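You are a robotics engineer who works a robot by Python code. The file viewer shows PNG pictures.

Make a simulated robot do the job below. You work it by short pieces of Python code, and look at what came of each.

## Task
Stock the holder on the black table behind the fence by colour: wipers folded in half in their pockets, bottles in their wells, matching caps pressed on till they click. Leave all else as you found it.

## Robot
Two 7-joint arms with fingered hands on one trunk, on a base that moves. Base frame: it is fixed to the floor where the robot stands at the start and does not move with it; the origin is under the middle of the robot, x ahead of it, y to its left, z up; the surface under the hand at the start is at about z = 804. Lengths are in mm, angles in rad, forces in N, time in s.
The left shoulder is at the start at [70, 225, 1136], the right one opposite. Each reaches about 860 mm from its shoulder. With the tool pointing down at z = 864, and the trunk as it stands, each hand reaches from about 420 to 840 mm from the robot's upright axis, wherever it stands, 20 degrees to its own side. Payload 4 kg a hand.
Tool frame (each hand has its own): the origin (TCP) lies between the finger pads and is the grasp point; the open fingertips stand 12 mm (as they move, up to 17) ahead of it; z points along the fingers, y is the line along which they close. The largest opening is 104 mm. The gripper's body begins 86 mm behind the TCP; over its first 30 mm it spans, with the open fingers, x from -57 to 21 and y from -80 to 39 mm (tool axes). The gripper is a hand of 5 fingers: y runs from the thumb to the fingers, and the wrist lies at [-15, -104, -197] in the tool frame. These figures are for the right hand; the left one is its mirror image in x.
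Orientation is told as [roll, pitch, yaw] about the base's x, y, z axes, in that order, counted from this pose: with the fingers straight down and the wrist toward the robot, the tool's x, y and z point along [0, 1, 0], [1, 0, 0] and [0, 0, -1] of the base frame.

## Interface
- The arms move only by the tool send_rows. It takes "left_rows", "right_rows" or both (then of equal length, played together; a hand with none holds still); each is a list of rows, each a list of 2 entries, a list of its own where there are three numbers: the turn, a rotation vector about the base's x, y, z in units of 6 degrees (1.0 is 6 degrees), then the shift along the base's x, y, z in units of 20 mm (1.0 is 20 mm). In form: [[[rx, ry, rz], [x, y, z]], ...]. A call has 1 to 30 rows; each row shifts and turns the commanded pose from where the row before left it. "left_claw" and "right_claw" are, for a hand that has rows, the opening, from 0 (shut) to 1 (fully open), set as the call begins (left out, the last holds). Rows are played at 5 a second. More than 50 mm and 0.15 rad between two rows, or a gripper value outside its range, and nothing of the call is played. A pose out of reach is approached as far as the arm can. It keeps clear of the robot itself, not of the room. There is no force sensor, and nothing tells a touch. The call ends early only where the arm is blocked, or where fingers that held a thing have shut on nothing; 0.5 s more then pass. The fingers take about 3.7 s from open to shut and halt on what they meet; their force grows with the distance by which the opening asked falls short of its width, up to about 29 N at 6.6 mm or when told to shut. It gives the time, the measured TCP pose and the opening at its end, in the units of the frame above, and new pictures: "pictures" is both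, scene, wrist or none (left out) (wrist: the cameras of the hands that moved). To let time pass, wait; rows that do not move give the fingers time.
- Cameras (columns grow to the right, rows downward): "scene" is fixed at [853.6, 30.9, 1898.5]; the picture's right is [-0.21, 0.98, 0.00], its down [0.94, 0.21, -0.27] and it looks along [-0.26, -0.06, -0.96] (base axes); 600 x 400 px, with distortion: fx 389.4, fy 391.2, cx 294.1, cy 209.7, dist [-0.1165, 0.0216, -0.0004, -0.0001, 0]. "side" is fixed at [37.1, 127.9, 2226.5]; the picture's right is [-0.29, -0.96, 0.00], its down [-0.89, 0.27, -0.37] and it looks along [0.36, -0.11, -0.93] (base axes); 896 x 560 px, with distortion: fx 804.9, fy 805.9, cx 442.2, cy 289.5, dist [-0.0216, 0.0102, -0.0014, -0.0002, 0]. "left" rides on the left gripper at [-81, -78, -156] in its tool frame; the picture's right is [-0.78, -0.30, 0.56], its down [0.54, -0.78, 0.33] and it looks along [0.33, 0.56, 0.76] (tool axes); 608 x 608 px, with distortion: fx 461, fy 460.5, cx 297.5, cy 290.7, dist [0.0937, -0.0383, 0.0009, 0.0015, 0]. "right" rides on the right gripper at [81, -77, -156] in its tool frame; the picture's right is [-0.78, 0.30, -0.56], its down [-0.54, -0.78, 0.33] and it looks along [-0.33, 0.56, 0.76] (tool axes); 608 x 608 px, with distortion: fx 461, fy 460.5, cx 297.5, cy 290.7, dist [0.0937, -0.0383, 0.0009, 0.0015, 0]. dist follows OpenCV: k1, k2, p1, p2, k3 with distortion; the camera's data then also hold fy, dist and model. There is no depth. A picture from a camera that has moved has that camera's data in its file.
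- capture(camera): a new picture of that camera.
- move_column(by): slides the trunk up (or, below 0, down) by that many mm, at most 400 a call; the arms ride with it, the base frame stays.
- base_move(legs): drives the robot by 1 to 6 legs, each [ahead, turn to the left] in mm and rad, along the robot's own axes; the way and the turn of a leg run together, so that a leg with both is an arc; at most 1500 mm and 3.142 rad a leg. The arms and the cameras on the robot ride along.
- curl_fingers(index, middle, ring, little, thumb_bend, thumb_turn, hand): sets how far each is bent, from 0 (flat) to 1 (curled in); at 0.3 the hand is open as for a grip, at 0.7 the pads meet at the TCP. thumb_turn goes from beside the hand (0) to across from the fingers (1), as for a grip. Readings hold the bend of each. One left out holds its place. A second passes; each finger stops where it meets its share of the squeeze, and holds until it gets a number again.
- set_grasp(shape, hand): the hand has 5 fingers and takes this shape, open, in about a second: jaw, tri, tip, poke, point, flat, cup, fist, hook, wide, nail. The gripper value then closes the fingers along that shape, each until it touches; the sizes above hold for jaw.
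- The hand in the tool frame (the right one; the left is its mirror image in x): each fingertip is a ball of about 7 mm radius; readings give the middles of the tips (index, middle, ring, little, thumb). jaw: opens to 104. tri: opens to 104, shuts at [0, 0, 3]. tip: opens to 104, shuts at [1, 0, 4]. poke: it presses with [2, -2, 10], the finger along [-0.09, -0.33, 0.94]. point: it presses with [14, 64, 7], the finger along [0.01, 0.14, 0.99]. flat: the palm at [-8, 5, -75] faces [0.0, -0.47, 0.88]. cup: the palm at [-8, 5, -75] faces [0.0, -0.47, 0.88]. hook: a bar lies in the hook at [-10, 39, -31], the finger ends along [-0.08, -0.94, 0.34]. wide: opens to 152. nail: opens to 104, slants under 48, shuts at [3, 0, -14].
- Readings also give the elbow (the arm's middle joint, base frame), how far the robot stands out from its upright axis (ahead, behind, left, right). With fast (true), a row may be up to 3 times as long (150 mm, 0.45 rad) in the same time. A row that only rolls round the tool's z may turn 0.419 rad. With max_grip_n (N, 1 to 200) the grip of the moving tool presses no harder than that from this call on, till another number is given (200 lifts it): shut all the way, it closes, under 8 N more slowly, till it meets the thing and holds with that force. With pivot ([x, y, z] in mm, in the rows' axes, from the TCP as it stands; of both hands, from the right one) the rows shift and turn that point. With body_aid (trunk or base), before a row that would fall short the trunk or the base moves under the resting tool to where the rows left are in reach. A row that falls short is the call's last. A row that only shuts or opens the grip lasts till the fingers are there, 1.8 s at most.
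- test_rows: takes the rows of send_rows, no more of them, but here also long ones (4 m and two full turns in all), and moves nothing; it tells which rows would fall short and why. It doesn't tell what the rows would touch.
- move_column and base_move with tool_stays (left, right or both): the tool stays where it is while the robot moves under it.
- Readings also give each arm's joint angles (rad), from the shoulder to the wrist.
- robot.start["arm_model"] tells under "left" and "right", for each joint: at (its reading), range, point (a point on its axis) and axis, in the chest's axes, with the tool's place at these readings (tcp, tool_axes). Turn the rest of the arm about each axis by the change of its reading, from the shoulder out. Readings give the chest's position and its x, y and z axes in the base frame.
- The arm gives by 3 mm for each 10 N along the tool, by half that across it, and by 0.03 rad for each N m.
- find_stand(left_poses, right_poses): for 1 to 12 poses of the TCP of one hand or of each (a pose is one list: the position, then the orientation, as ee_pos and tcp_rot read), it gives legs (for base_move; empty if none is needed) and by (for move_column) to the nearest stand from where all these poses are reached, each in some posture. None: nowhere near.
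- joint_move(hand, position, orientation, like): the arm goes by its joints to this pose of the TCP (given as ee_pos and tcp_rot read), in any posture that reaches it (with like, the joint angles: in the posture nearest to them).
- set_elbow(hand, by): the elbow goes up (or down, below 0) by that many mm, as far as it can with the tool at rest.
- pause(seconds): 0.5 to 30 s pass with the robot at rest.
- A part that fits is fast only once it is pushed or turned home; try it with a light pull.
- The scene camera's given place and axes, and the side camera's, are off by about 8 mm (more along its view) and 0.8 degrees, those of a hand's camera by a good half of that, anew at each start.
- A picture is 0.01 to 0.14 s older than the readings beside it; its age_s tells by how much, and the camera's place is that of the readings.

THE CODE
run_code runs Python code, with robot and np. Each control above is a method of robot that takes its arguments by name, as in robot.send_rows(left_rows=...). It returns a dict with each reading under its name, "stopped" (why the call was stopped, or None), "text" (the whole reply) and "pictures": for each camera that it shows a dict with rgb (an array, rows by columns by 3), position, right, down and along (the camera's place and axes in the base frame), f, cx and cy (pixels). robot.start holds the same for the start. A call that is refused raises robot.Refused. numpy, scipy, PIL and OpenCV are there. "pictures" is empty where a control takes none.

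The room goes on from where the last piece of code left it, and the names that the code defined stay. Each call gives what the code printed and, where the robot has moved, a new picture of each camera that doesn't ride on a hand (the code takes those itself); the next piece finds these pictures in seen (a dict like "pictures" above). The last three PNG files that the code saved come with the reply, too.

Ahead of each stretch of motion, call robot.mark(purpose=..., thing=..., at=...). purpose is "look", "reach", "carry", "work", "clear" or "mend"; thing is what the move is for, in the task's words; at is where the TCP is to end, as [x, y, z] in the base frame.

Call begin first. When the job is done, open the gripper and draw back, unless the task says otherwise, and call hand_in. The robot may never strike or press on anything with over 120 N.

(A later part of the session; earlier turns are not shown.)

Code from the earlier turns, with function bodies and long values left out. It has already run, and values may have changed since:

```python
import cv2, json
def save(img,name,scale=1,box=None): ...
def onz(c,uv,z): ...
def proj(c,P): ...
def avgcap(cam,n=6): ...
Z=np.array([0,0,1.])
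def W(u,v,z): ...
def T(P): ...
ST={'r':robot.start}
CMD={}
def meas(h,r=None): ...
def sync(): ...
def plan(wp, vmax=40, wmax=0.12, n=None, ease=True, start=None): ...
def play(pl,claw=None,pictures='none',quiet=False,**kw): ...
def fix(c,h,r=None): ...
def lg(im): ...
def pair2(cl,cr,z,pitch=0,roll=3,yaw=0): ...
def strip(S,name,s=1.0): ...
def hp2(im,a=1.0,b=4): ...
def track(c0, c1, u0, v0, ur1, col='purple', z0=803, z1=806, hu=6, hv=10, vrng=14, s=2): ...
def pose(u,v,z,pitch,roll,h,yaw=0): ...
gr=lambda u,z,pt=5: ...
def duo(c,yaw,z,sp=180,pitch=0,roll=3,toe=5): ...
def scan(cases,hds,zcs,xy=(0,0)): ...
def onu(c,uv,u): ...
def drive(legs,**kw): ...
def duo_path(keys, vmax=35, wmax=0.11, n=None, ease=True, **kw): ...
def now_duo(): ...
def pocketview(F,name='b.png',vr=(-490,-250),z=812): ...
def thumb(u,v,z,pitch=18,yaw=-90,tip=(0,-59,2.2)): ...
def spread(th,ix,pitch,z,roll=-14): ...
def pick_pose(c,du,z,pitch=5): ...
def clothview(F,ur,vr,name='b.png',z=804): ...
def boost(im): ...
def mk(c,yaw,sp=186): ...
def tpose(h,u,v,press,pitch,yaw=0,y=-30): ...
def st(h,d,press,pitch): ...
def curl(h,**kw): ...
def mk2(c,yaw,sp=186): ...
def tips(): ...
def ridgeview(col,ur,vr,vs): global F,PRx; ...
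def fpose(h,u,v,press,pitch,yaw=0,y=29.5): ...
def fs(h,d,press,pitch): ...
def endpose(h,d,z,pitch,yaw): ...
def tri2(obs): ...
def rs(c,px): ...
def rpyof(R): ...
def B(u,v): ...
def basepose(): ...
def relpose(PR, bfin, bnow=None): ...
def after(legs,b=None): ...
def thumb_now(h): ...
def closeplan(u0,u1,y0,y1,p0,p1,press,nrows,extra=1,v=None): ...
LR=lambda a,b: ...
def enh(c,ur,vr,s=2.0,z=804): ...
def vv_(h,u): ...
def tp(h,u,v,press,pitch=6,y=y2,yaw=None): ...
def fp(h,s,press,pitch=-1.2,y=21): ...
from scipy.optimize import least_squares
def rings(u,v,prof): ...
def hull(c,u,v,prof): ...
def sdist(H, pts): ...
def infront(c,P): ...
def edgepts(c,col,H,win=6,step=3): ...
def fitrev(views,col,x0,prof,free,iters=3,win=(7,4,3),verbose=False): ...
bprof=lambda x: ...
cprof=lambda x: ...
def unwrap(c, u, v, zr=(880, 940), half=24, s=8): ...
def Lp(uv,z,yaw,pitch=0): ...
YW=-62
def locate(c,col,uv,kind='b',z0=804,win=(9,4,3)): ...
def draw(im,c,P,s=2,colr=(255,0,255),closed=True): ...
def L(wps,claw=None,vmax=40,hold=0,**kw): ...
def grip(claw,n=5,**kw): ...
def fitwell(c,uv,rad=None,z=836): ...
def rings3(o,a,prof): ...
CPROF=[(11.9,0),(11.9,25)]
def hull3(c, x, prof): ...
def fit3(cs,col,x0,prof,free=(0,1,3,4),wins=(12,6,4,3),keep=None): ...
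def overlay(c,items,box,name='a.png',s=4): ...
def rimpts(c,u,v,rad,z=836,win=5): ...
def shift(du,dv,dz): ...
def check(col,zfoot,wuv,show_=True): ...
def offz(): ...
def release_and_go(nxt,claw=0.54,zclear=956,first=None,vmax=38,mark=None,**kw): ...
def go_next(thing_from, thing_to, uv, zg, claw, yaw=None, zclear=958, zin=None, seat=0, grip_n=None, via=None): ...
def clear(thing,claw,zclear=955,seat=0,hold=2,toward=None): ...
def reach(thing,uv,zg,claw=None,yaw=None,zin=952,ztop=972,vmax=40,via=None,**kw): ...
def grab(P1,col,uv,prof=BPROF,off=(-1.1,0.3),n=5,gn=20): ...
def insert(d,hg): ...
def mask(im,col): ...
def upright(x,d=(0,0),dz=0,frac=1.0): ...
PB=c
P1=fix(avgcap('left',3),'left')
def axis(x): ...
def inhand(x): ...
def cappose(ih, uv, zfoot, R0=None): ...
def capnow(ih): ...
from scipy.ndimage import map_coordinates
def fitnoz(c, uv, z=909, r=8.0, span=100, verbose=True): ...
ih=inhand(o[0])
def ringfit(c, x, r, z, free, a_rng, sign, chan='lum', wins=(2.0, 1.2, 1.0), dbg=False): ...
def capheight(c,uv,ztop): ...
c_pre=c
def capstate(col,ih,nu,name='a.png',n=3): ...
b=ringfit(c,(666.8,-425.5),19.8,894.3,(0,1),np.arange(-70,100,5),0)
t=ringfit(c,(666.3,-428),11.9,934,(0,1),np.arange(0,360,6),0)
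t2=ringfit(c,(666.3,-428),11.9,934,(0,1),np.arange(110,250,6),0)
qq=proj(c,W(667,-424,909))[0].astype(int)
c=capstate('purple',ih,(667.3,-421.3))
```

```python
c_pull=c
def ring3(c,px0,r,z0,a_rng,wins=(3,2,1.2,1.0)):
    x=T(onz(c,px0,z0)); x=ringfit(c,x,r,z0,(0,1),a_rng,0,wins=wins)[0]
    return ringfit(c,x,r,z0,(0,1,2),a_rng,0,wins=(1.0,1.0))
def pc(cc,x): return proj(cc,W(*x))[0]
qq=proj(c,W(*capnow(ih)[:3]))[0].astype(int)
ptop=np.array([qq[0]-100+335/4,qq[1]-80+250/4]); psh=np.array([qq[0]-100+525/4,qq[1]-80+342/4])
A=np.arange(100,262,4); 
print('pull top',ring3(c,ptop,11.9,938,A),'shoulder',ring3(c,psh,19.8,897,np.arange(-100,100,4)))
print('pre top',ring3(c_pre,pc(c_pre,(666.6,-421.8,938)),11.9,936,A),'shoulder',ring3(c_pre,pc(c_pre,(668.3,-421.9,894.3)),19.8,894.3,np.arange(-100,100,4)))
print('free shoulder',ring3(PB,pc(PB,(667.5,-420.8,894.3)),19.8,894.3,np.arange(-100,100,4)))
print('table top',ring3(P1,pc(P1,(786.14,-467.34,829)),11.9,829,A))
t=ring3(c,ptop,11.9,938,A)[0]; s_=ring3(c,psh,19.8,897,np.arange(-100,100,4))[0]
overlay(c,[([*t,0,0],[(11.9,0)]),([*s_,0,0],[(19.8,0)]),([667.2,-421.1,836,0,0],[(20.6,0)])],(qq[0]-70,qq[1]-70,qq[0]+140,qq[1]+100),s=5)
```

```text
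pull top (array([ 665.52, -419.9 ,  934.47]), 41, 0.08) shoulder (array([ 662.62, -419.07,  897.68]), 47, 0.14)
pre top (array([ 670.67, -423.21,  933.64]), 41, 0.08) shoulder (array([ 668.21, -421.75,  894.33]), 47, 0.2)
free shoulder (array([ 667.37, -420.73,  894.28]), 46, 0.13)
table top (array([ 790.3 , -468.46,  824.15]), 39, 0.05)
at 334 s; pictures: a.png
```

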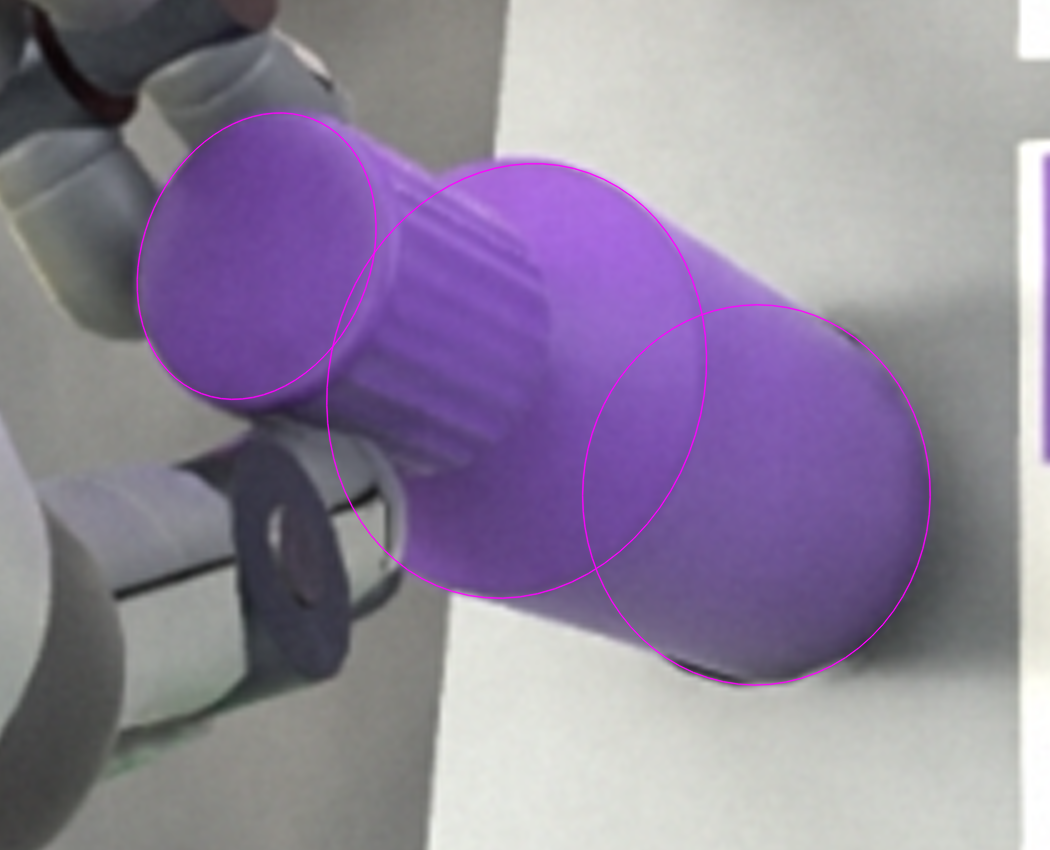

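```python
def curves(c,x,gap=0,rt=11.55,rm=12.1,parts=('top','mouth','sh','side'),hc=25):
    a=axis(x); o=W(*x[:3]); cp=np.array(c['position']); e1=cp-(o+100*a); e1-=a*(e1@a); D=np.linalg.norm(e1); e1/=D; e2=np.cross(a,e1)
    def ring(r,h,ang):
        ang=np.radians(ang); n=np.outer(np.cos(ang),e1)+np.outer(np.sin(ang),e2); return o+h*a+r*n, n
    out={}
    if 'top' in parts: out['top']=ring(rt,102+gap+hc,np.r_[np.arange(115,246,5)])
    if 'topn' in parts: out['topn']=ring(rt,102+gap+hc,np.r_[np.arange(-60,61,6)])
    if 'mouth' in parts: out['mouth']=ring(rm,102+gap,np.arange(-60,61,5))
    if 'sh' in parts: out['sh']=ring(19.8,87.3,np.arange(-60,61,4))
    if 'side' in parts:
        th=np.degrees(np.arccos(19.8/D)); hs=np.arange(42,84,2.0)
        P=[];N=[]
        for s in (th,-th):
            for h in hs: p,n=ring(19.8,h,np.array([s])); P.append(p[0]); N.append(n[0])
        out['side']=(np.array(P),np.array(N))
    return out
def rigid(c,x0,free=(0,1,2,3,4),gap0=0,freegap=False,wins=(5,3,2,1.5),well=None,name=None,**kw):
    im=c['rgb'].astype(float); y=np.r_[x0,gap0].astype(float); free=list(free)+([5] if freegap else [])
    def pn(y):
        cv_=curves(c,y[:5],y[5],**kw); P=np.vstack([v[0] for v in cv_.values()]); lab=sum([[k]*len(v[0]) for k,v in cv_.items()],[])
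        p=proj(c,P); N=np.vstack([v[1] for v in cv_.values()]); a=axis(y)
        tg=np.array([a if l=='side' else np.cross(a,n) for l,n in zip(lab,N)]); t=proj(c,P+0.2*tg)-p; t/=np.linalg.norm(t,axis=1)[:,None]
        return p,np.stack([t[:,1],-t[:,0]],1),np.array(lab)
    for win in wins:
        p,n,lab=pn(y); ss=np.arange(-win,win+.01,0.1); Q=p[:,None]+ss[None,:,None]*n[:,None]
        v=np.stack([map_coordinates(im[...,k],[Q[...,1],Q[...,0]],order=3) for k in range(3)],-1); g=np.linalg.norm(np.gradient(v,axis=1),axis=2); i=g.argmax(1); ok=(i>0)&(i<len(ss)-1)
        E=Q[np.arange(len(p)),i]
        def res(f):
            z=y.copy(); z[free]=f; r=((pn(z)[0]-E)*n).sum(1)[ok]
            if well is not None:
                a=axis(z); m=T(W(*z[:3])+a*(836-z[2])/a[2]); r=np.r_[r,3*(m[:2]-well)]
            return r
        s=least_squares(res,y[free],loss='soft_l1',f_scale=0.3,jac=lambda f:np.stack([(res(f+0.05*d)-res(f-0.05*d))/0.1 for d in np.eye(len(f))],1)); y[free]=s.x
    r=((pn(y)[0]-E)*n).sum(1)
    if name:
        S=5; I=cv2.resize(c['rgb'],None,fx=S,fy=S,interpolation=cv2.INTER_CUBIC); p=pn(y)[0]
        for a_,b_,k in zip(p,E,ok):
            cv2.circle(I,tuple(((a_+.5)*S-.5).round().astype(int)),2,(255,255,0),-1)
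            if k: cv2.circle(I,tuple(((b_+.5)*S-.5).round().astype(int)),1,(255,0,0),-1)
        lo=np.maximum((p.min(0)-20)*S,0).astype(int); hi=((p.max(0)+30)*S).astype(int); save(I[lo[1]:hi[1],lo[0]:hi[0]],name)
    return y.round(2).tolist(),{k:round(float(np.median(abs(r[ok&(lab==k)]))),2) for k in dict.fromkeys(lab)},round(s.cost,1)
for h in (807,810,813,816):
    print('pull',h,rigid(c_pull,[668.5,-421.8,h,-2.5-(h-807)*0.4,1.5],free=(0,1,3,4),freegap=True))
print('pull',rigid(c_pull,[668.5,-421.8,811,-4,1.5],freegap=True,name='a.png'))
print('pull well',rigid(c_pull,[668.5,-421.8,811,-4,1.5],freegap=True,well=np.array([666.6,-420.8])))
print('pre',rigid(c_pre,[667,-421,807,0.8,-0.5],freegap=True,name='b.png'))
print('free',rigid(PB,[667,-421,807,0,0],parts=('sh','side')))
```

```text
pull 807 ([665.84, -421.13, 807.0, -0.87, 0.93, 0.02], {np.str_('top'): 0.64, np.str_('mouth'): 0.18, np.str_('sh'): 0.59, np.str_('side'): 0.18}, np.float64(9.2))
pull 810 ([668.09, -421.83, 810.0, -3.1, 1.64, 2.73], {np.str_('top'): 0.35, np.str_('mouth'): 0.37, np.str_('sh'): 0.4, np.str_('side'): 0.08}, np.float64(7.1))
pull 813 ([669.42, -422.38, 813.0, -4.6, 2.27, 2.13], {np.str_('top'): 0.26, np.str_('mouth'): 0.64, np.str_('sh'): 0.78, np.str_('side'): 0.11}, np.float64(8.9))
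pull 816 ([670.85, -422.89, 816.0, -6.38, 2.92, 2.12], {np.str_('top'): 0.32, np.str_('mouth'): 0.79, np.str_('sh'): 0.3, np.str_('side'): 0.24}, np.float64(10.0))
pull ([672.14, -423.37, 819.23, -7.98, 3.56, 1.82], {np.str_('top'): 0.38, np.str_('mouth'): 0.44, np.str_('sh'): 0.46, np.str_('side'): 0.35}, np.float64(9.7))
pull well ([668.2, -421.94, 812.38, -3.71, 1.96, 1.73], {np.str_('top'): 0.29, np.str_('mouth'): 0.9, np.str_('sh'): 0.68, np.str_('side'): 0.19}, np.float64(10.4))
pre ([673.02, -422.7, 815.24, -5.27, 1.27, 1.85], {np.str_('top'): 0.12, np.str_('mouth'): 0.58, np.str_('sh'): 0.5, np.str_('side'): 0.3}, np.float64(8.7))
free ([666.84, -420.27, 807.99, 0.62, -0.4, 0.0], {np.str_('sh'): 0.26, np.str_('side'): 0.12}, np.float64(3.5))
at 334 s; pictures: a.png, b.png
```

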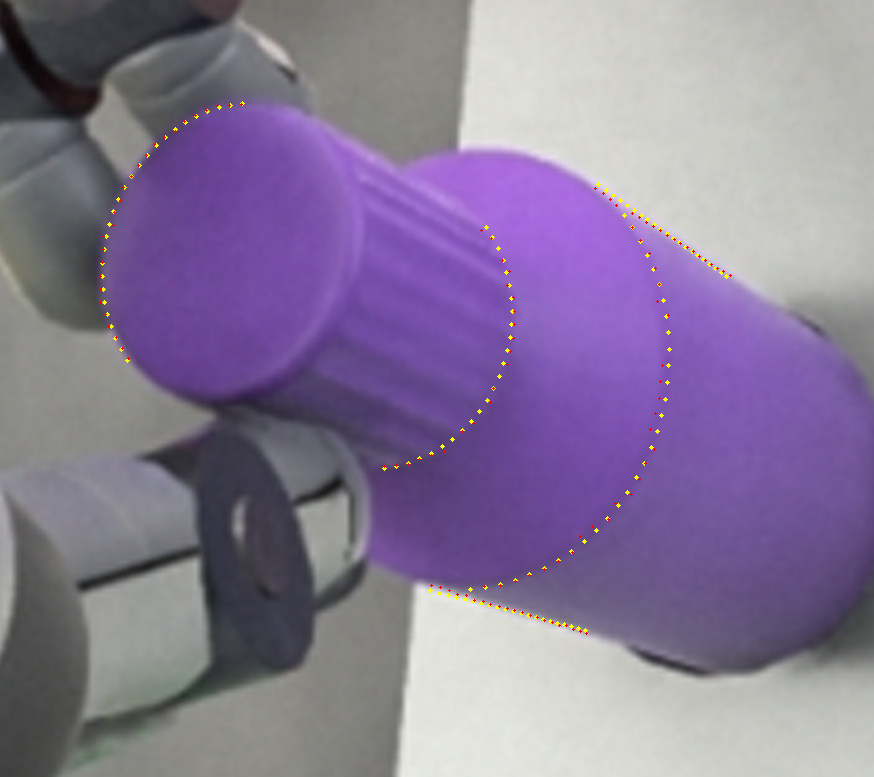

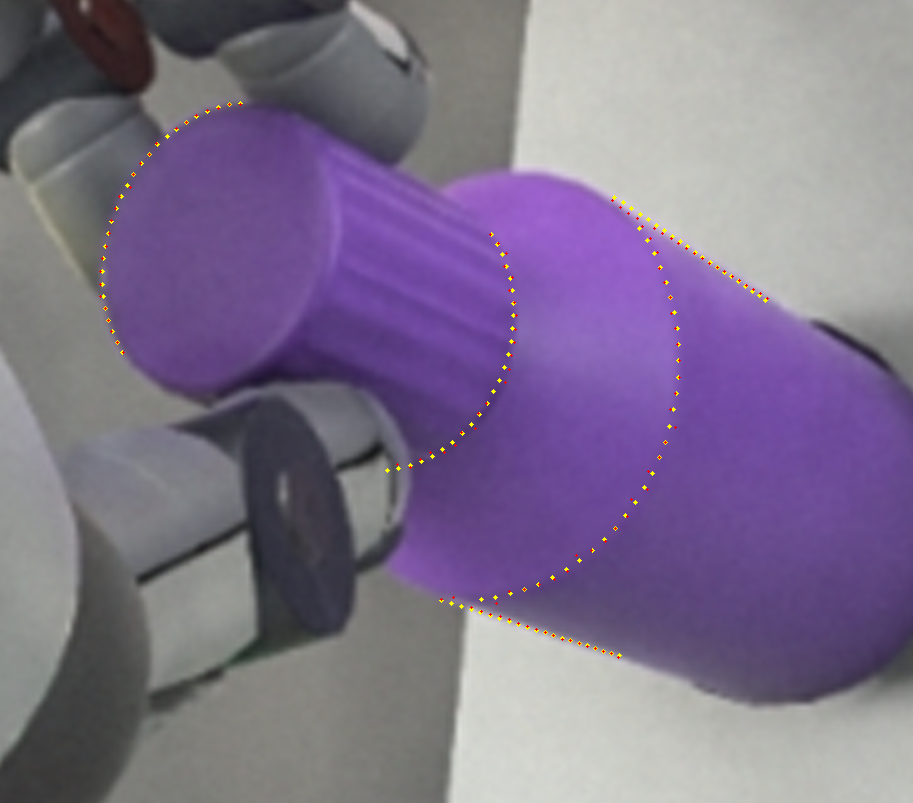

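```python
r=L([shift(2,-2,8)],vmax=3.5)
c=capstate('purple',ih,(667.3,-421.3))
save(c['rgb'],'b.png')
```

```text
t 335.1 stopped None base [112.4, -98.1, -0.709] chest z 1201.5
  left T [ 669.7 -418.3  941.8] off [ 0.3 -0.8 -0.8] rot off [0.1 0.2 0.1] w 14.3 q [0.677, 1.511, -0.873, 1.958, 0.998, -0.798, 0.717] elbow [6.090e+02 1.000e+00 1.182e+03]
  by hand [669.33, -418.57, 923.85, 0.51, -0.34] off -0.8 w 14.3 tips [-8.9, 16.0, 4.0] [8.7, 10.3, 1.7] [2.0, -15.0, 2.6]
at 335 s; pictures: scene, side, a.png, b.png
```

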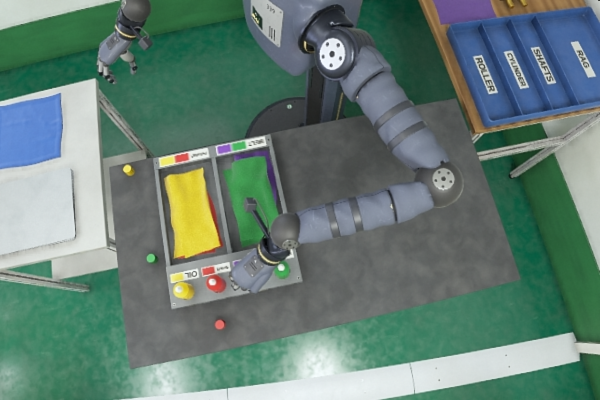

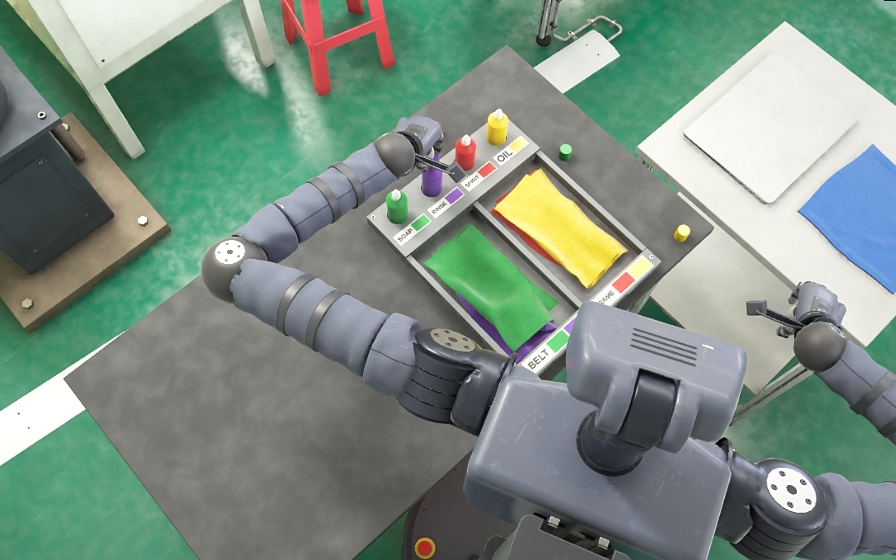

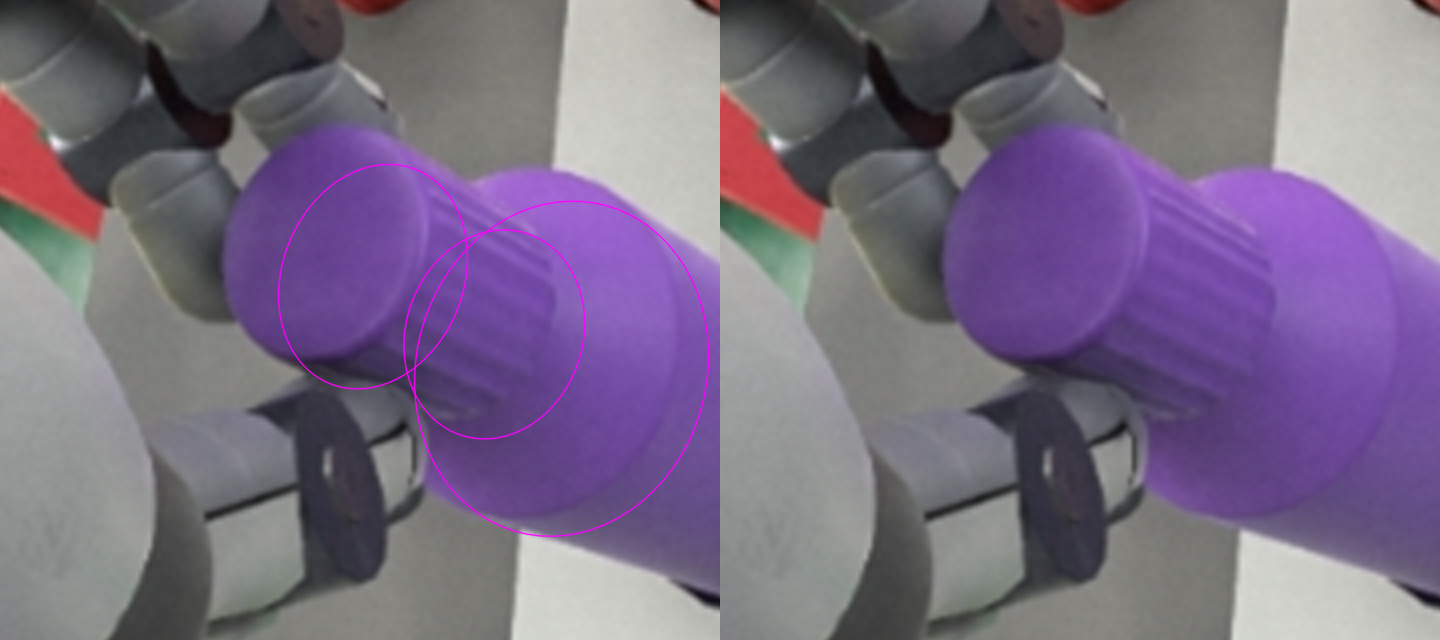

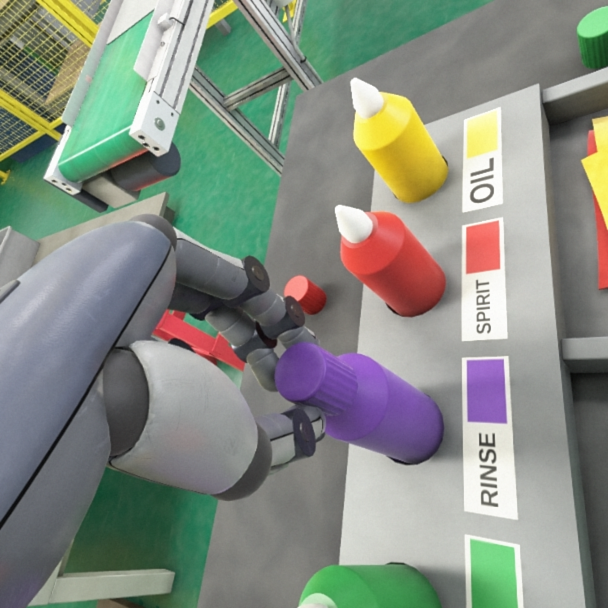

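```python
robot.mark(purpose='carry',thing='purple bottle: back down in its well',at=[float(x) for x in shift(1,-1,-15.6)[0]])
r=L([shift(1,-1,-15.6)],vmax=6)
c=capstate('purple',ih,(667.3,-421.3),name='b.png')
print('off',offz())
```

```text
t 336.7 stopped None base [112.4, -98.1, -0.709] chest z 1201.6
  left T [ 670.7 -418.9  929. ] off [ 0.2 -0.4  2. ] rot off [-0.1  0.1  0.1] w 10.3 q [0.656, 1.499, -0.887, 1.943, 0.963, -0.768, 0.735] elbow [ 6.100e+02 -1.000e+00  1.178e+03]
  by hand [670.26, -419.28, 911.05, 0.46, -0.11] off 2.0 w 10.3 tips [-8.7, 16.7, 5.2] [8.7, 7.3, 1.4] [1.0, -13.7, 2.8]
off 1.9971177567643963
at 337 s; pictures: scene, side, b.png
```

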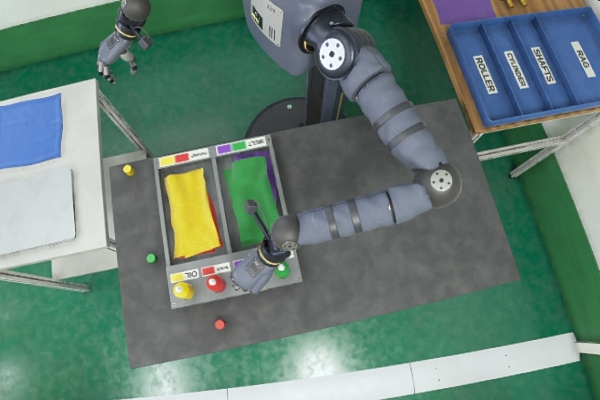

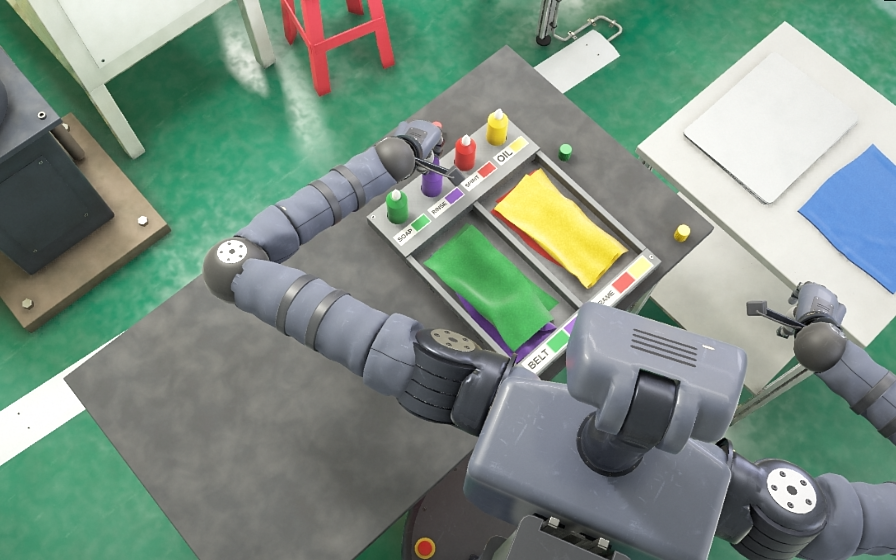

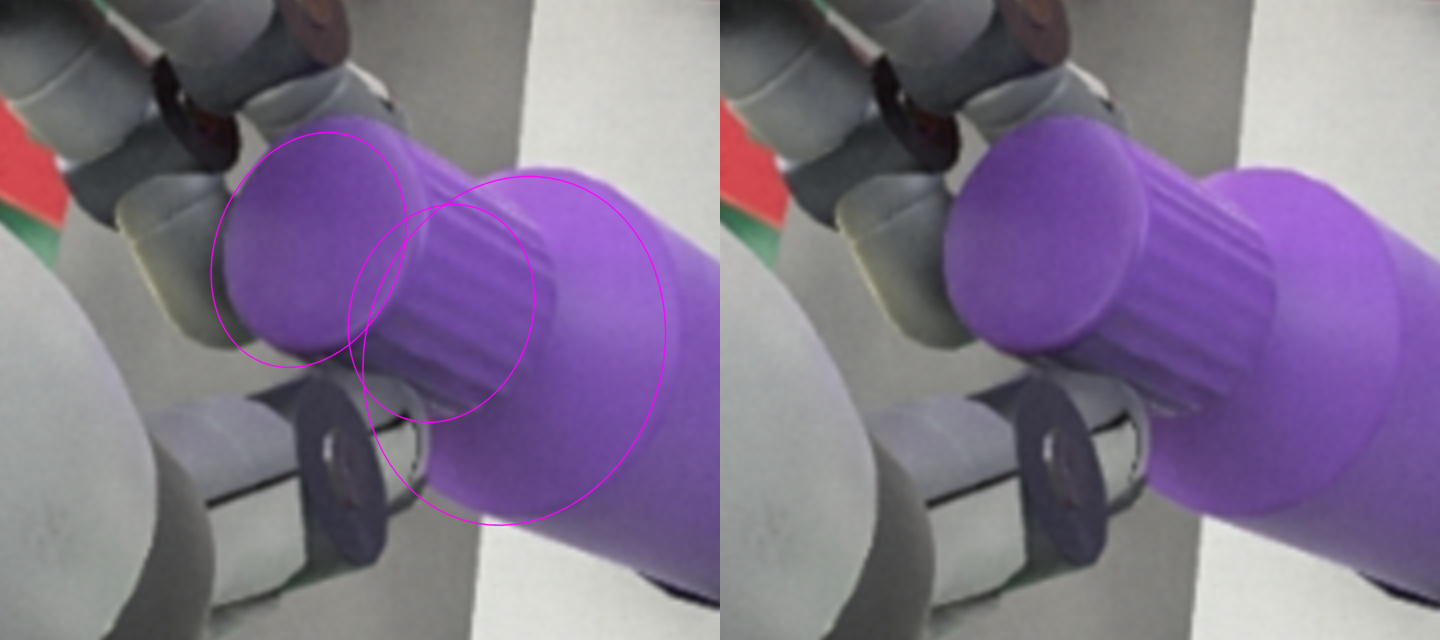

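```python
cu=np.array([770.0,-524.8]); tu=cu+[1.0,-0.3]
clear('purple cap',0.43,zclear=958,seat=-1.5,hold=4,toward=cu)
PC=fix(avgcap('left',4),'left')
print('capped',rigid(PC,[667.3,-421,807,0,0],free=(0,1),freegap=True,name='b.png'))
print('capped',rigid(PC,[667.3,-421,807,0,0],free=(0,1,3,4),freegap=True))
nr=fitnoz(PC,(667.5,-509.5))
robot.mark(purpose='reach',thing='red cap',at=[float(x) for x in W(*tu,823)])
r=L([Lp([720,-465,],953,YW),Lp([760,-513],905,YW),Lp(tu,855,YW),Lp(tu,823.5,YW)],0.42,vmax=32)
P1=fix(avgcap('left',3),'left')
o=fit3(P1,'red',[*cu,804,0,0],CPROF,free=(0,1)); print(o[:3])
save(P1['rgb'],'a.png')
```

```text
t 338.1 stopped None base [112.4, -98.1, -0.709] chest z 1201.5
  left T [ 672.4 -420.9  958.2] off [-0.1 -0.2  0.2] rot off [0.1 0.1 0.1] w 44.1 q [0.7, 1.511, -0.845, 1.953, 1.042, -0.836, 0.681] elbow [ 610.    0. 1184.]
capped ([669.31, -422.61, 807.0, 0.0, 0.0, 1.51], {np.str_('top'): 0.37, np.str_('mouth'): 0.69, np.str_('sh'): 0.25, np.str_('side'): 0.13}, np.float64(7.7))
capped ([667.91, -421.71, 807.0, 0.82, -0.6, 0.85], {np.str_('top'): 0.31, np.str_('mouth'): 0.75, np.str_('sh'): 0.25, np.str_('side'): 0.08}, np.float64(6.2))
nozzle [ 667.37 -509.21] 33 0.06 free r [ 667.32 -509.15    7.94]
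t 340.6 stopped None base [112.4, -98.1, -0.709] chest z 1199.9
  left T [ 771.3 -525.8  822.3] off [ 0.3 -0.7 -1.2] rot off [-0.   0.2  0. ] w 43.8 q [0.859, 0.929, -0.911, 1.066, 1.122, -0.785, 0.119] elbow [ 598. -153. 1072.]
(array([ 769.06, -526.66,  804.  ,    0.  ,    0.  ]), 118, 0.33)
at 341 s; pictures: scene, side, b.png, a.png
```

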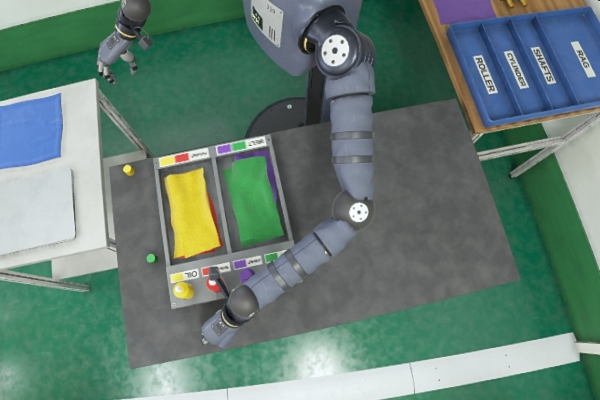

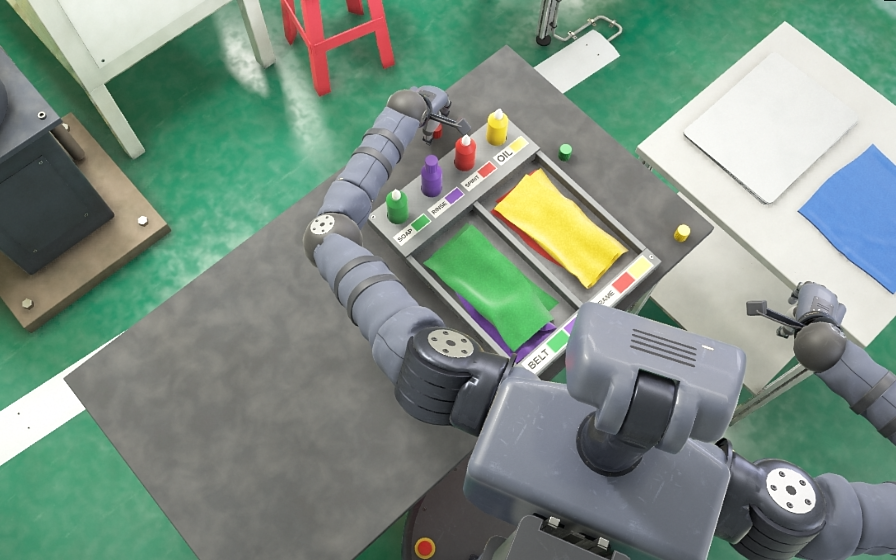

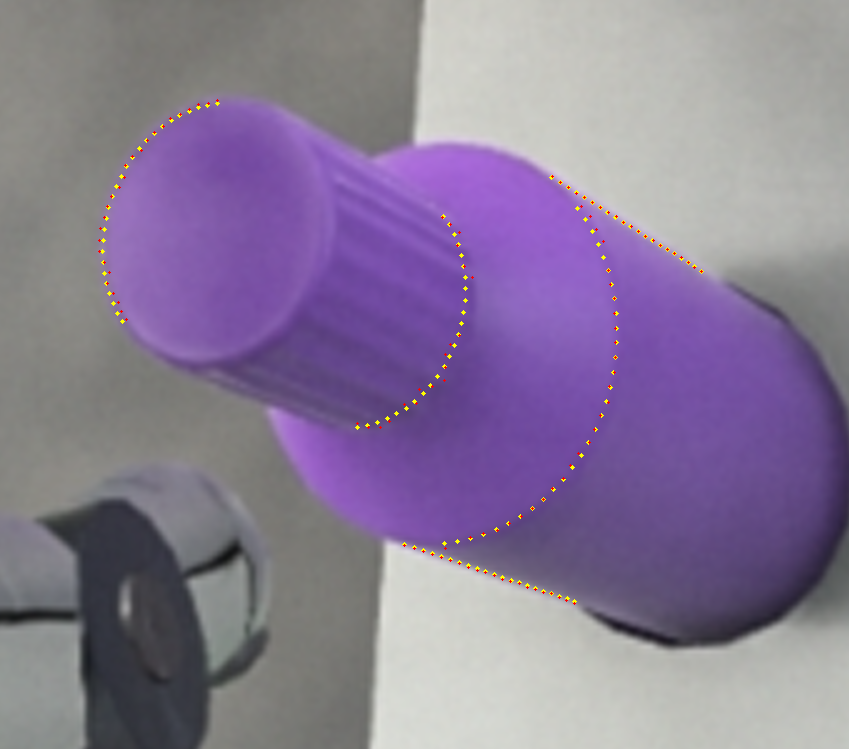

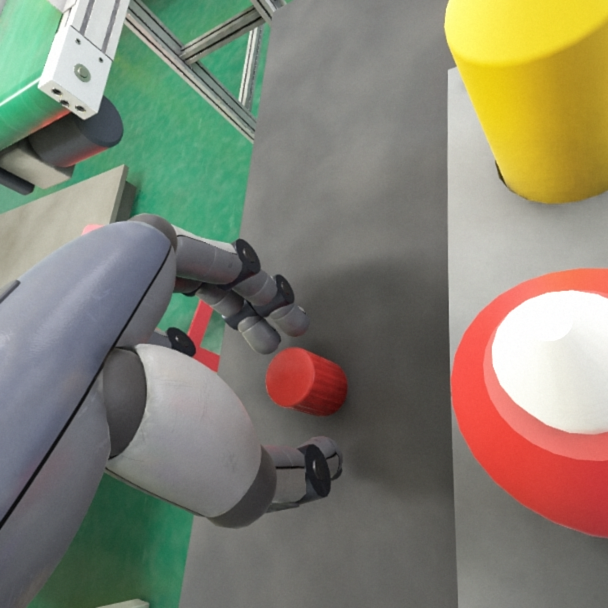

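```python
def takecap(col,P1,cu,gn=14):
    hg=grab(P1,col,cu,prof=CPROF,gn=gn,n=5); print('  tips',ST['r']['left_fingertips'])
    c=fix(avgcap('left',3),'left'); p=T(meas('left')[0]); o=fit3(c,col,[p[0]-1,p[1],804.3,0,0],CPROF); print('  in hand',o[:3])
    return inhand(o[0])
def overnoz(col,ih,nu):
    c=fix(avgcap('left',4),'left'); xe=capnow(ih); o=fit3(c,col,xe,CPROF); n1=fitnoz(c,nu)
    print('  expected',xe.round(2).tolist(),'seen',o[0].tolist(),o[1:3],'tips',ST['r']['left_fingertips'])
    qq=proj(c,W(*o[0][:3]))[0].astype(int)
    overlay(c,[(o[0],CPROF),([*n1,807,0,0],[(19.8,87.3),(11,102),(8,102)])],(qq[0]-110,qq[1]-100,qq[0]+130,qq[1]+100))
    return c,o[0],n1
ih=takecap('red',P1,cu)
nu=np.array([667.2,-509.2]); q=cappose(ih,nu,937)
robot.mark(purpose='carry',thing='red cap',at=[float(x) for x in q[0]])
p=T(CMD['left'][0])
r=L([Lp(p[:2]+[-1,0.3],860,YW),(W(750,-522,930),q[1]),(W(700,-514,962),q[1]),q],vmax=32)
c,xc,n1=overnoz('red',ih,nu)
```

```text
found (array([ 769.06, -526.66,  804.  ,    0.  ,    0.  ]), 118, 0.33) shift [-1.1 -1.2]
t 342.0 stopped None base [112.4, -98.1, -0.709] chest z 1199.9
  left T [ 770.2 -526.3  823.1] off [ 0.3 -0.  -0.4] rot off [-0.   0.2  0. ] w 17.1 q [0.859, 0.93, -0.911, 1.073, 1.115, -0.787, 0.127] elbow [ 599. -152. 1072.]
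  tips [[-9.4, 15.4, 4.2], [8.8, 13.9, 4.2], [25.5, -7.1, -56.4], [36.8, -8.2, -62.6], [-0.2, -19.1, 2.8]]
  in hand (array([ 767.12, -523.78,  804.3 ,    3.79,   -1.46]), 101, 0.23)
t 344.2 stopped None base [112.4, -98.1, -0.709] chest z 1200.8
  left T [ 668.9 -510.6  955.3] off [-0.1  0.7 -0.7] rot off [0.  0.  0.2] w 15.4 q [0.916, 1.152, -0.894, 1.738, 0.915, -1.108, 0.611] elbow [ 618.  -98. 1120.]
nozzle [ 666.54 -509.83] 31 0.03 free r [ 666.45 -509.82    7.93]
  expected [667.07, -508.53, 936.28, -0.01, -0.04] seen [668.8, -509.56, 936.28, -1.35, -1.96] (99, 0.19) tips [[-9.9, 14.5, 3.8], [8.8, 13.9, 4.2], [25.4, -4.5, -65.9], [36.2, -5.7, -69.7], [1.5, -16.4, 3.5]]
at 344 s; pictures: scene, side, a.png
```

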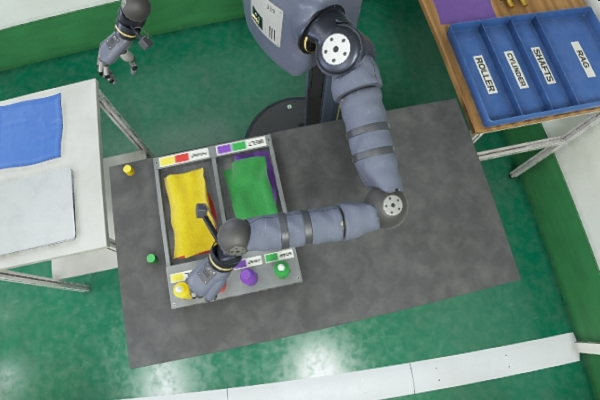

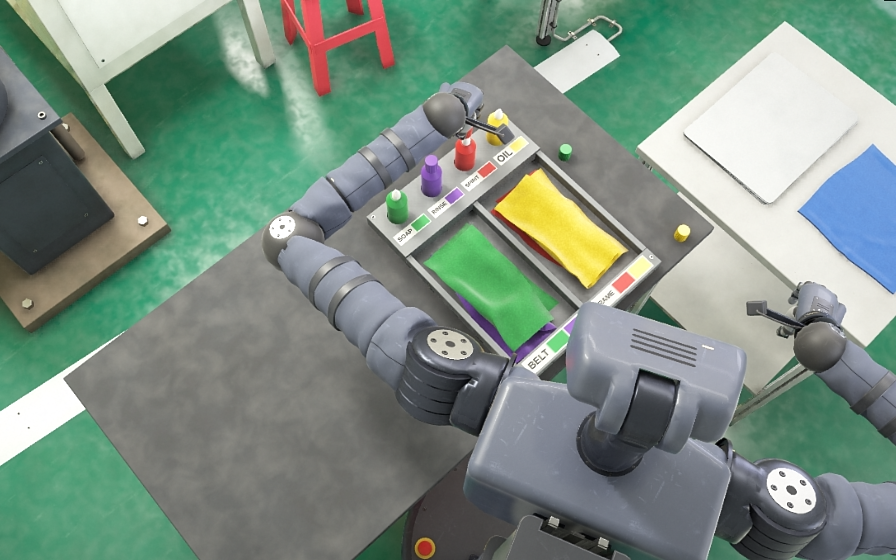

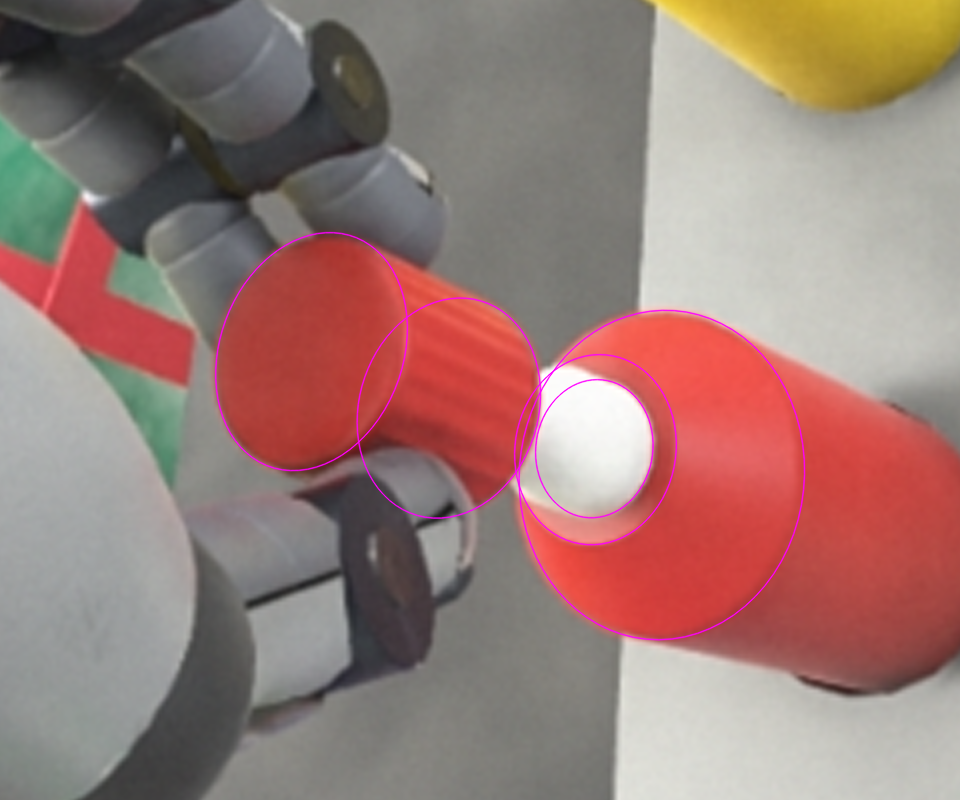

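```python
def presscap(col,xc,n1,zm=904,**kw):
    d=np.array(n1)-xc[:2]; q1=upright(xc,d,-5,0.8); q2=(q1[0]+(914-(xc[2]-5))*Z,q1[1]); q3=(q1[0]+(zm-(xc[2]-5))*Z,q1[1])
    robot.mark(purpose='work',thing=col+' cap: press it on',at=[float(x) for x in q3[0]])
    a=plan({'left':[q1,q2]},vmax=6,ease=False)['left']
    b=[(q2[0]+(q3[0]-q2[0])*t,q3[1]) for t in (0.35,0.65,0.88,1,1)]
    r=play({'left':a+b},**kw)
    if r['stopped']: sync()
ih=inhand(xc)
presscap('red',xc,(666.6,-509.6))
c=capstate('red',ih,(667.2,-509.4)); c_red1=c
print(rigid(c,[667.2,-509.4,807,0,0],free=(0,1,3,4),freegap=True,well=np.array([667.2,-509.3]),name='b.png'))
```

```text
t 346.2 stopped None base [112.4, -98.1, -0.709] chest z 1200.8
  left T [ 666.2 -511.   930. ] off [-1.  -0.2  6.2] rot off [-0.1 -0.   0.2] w 15.3 q [0.848, 1.155, -0.897, 1.726, 0.89, -1.012, 0.641] elbow [ 615.  -91. 1113.]
  by hand [665.72, -510.53, 910.96, -0.25, -0.26] off 6.23 w 15.3 tips [-9.3, 13.6, 3.9] [9.2, 12.8, 3.1] [-0.3, -16.7, 2.7]
([666.78, -509.87, 807.0, 0.68, -0.5, 1.48], {np.str_('top'): 0.12, np.str_('mouth'): 0.95, np.str_('sh'): 0.46, np.str_('side'): 0.1}, np.float64(7.9))
at 346 s; pictures: scene, side, a.png, b.png
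```

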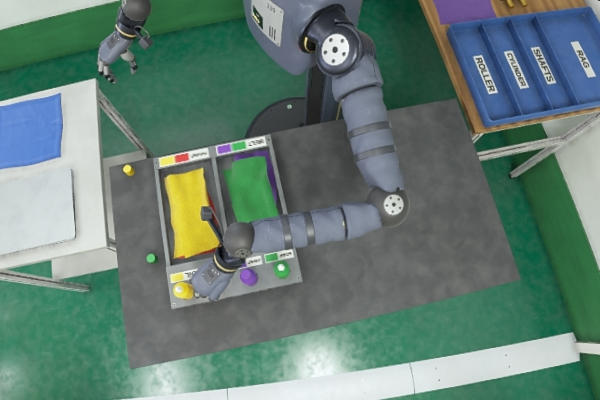

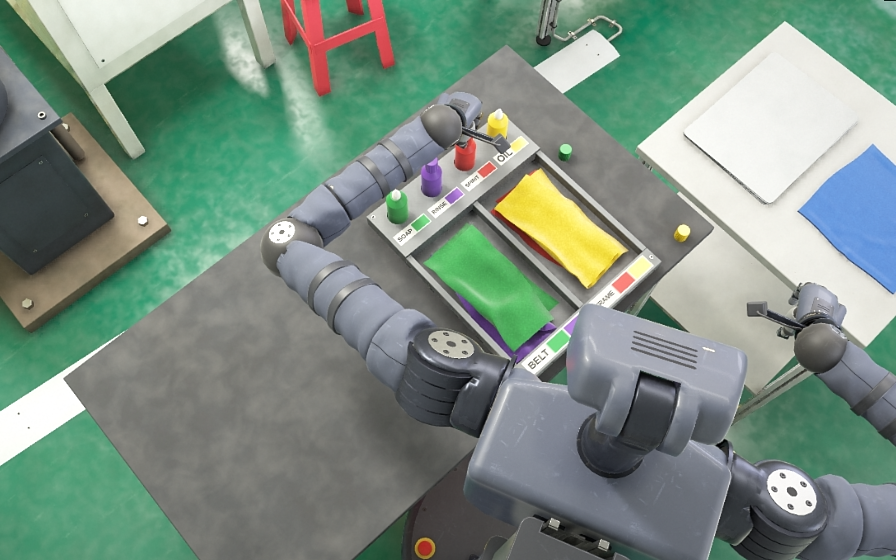

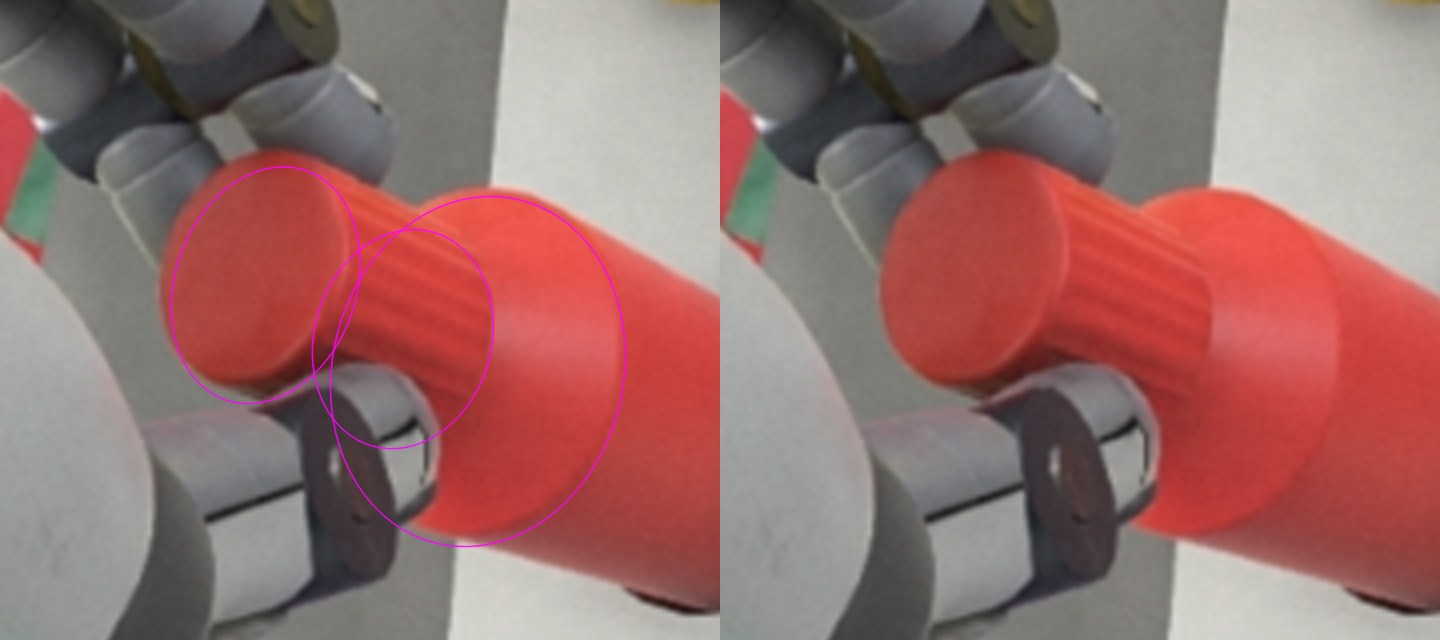

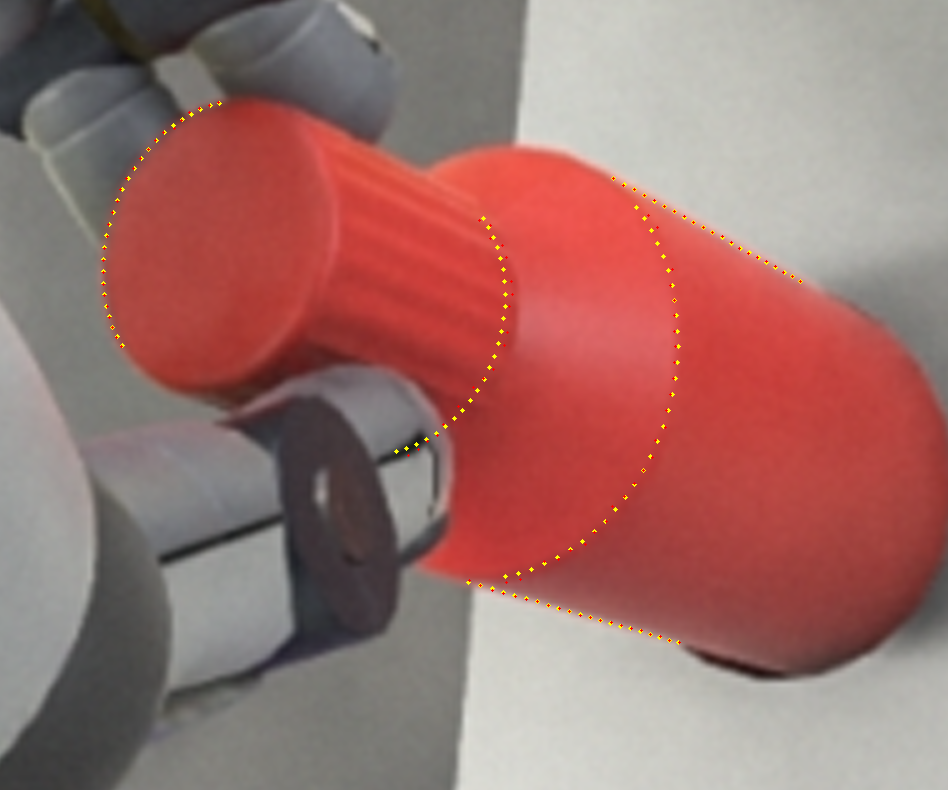

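```python
def pulltest(col,ih,nu,up=9):
    dz=offz()+0.7+up; ST['seat']=T(CMD['left'][0])[2]+offz()+0.7
    robot.mark(purpose='work',thing=col+' cap: light pull to check it',at=[float(x) for x in shift(0,0,dz)[0]])
    r=L([shift(0,0,dz)],vmax=6)
    return capstate(col,ih,nu)
c=pulltest('red',ih,(667.2,-509.4))
```

```text
t 347.6 stopped None base [112.4, -98.1, -0.709] chest z 1201.0
  left T [ 667.3 -510.8  938.4] off [ 0.1 -0.1 -1.3] rot off [0.3 0.2 0.2] w 15.1 q [0.887, 1.166, -0.92, 1.733, 0.913, -1.031, 0.639] elbow [ 617.  -92. 1119.]
  by hand [666.85, -510.27, 919.37, -0.16, -0.67] off -1.3 w 15.1 tips [-9.3, 13.6, 3.9] [8.7, 14.3, 4.0] [1.0, -16.8, 3.3]
at 349 s; pictures: scene, side, a.png
```

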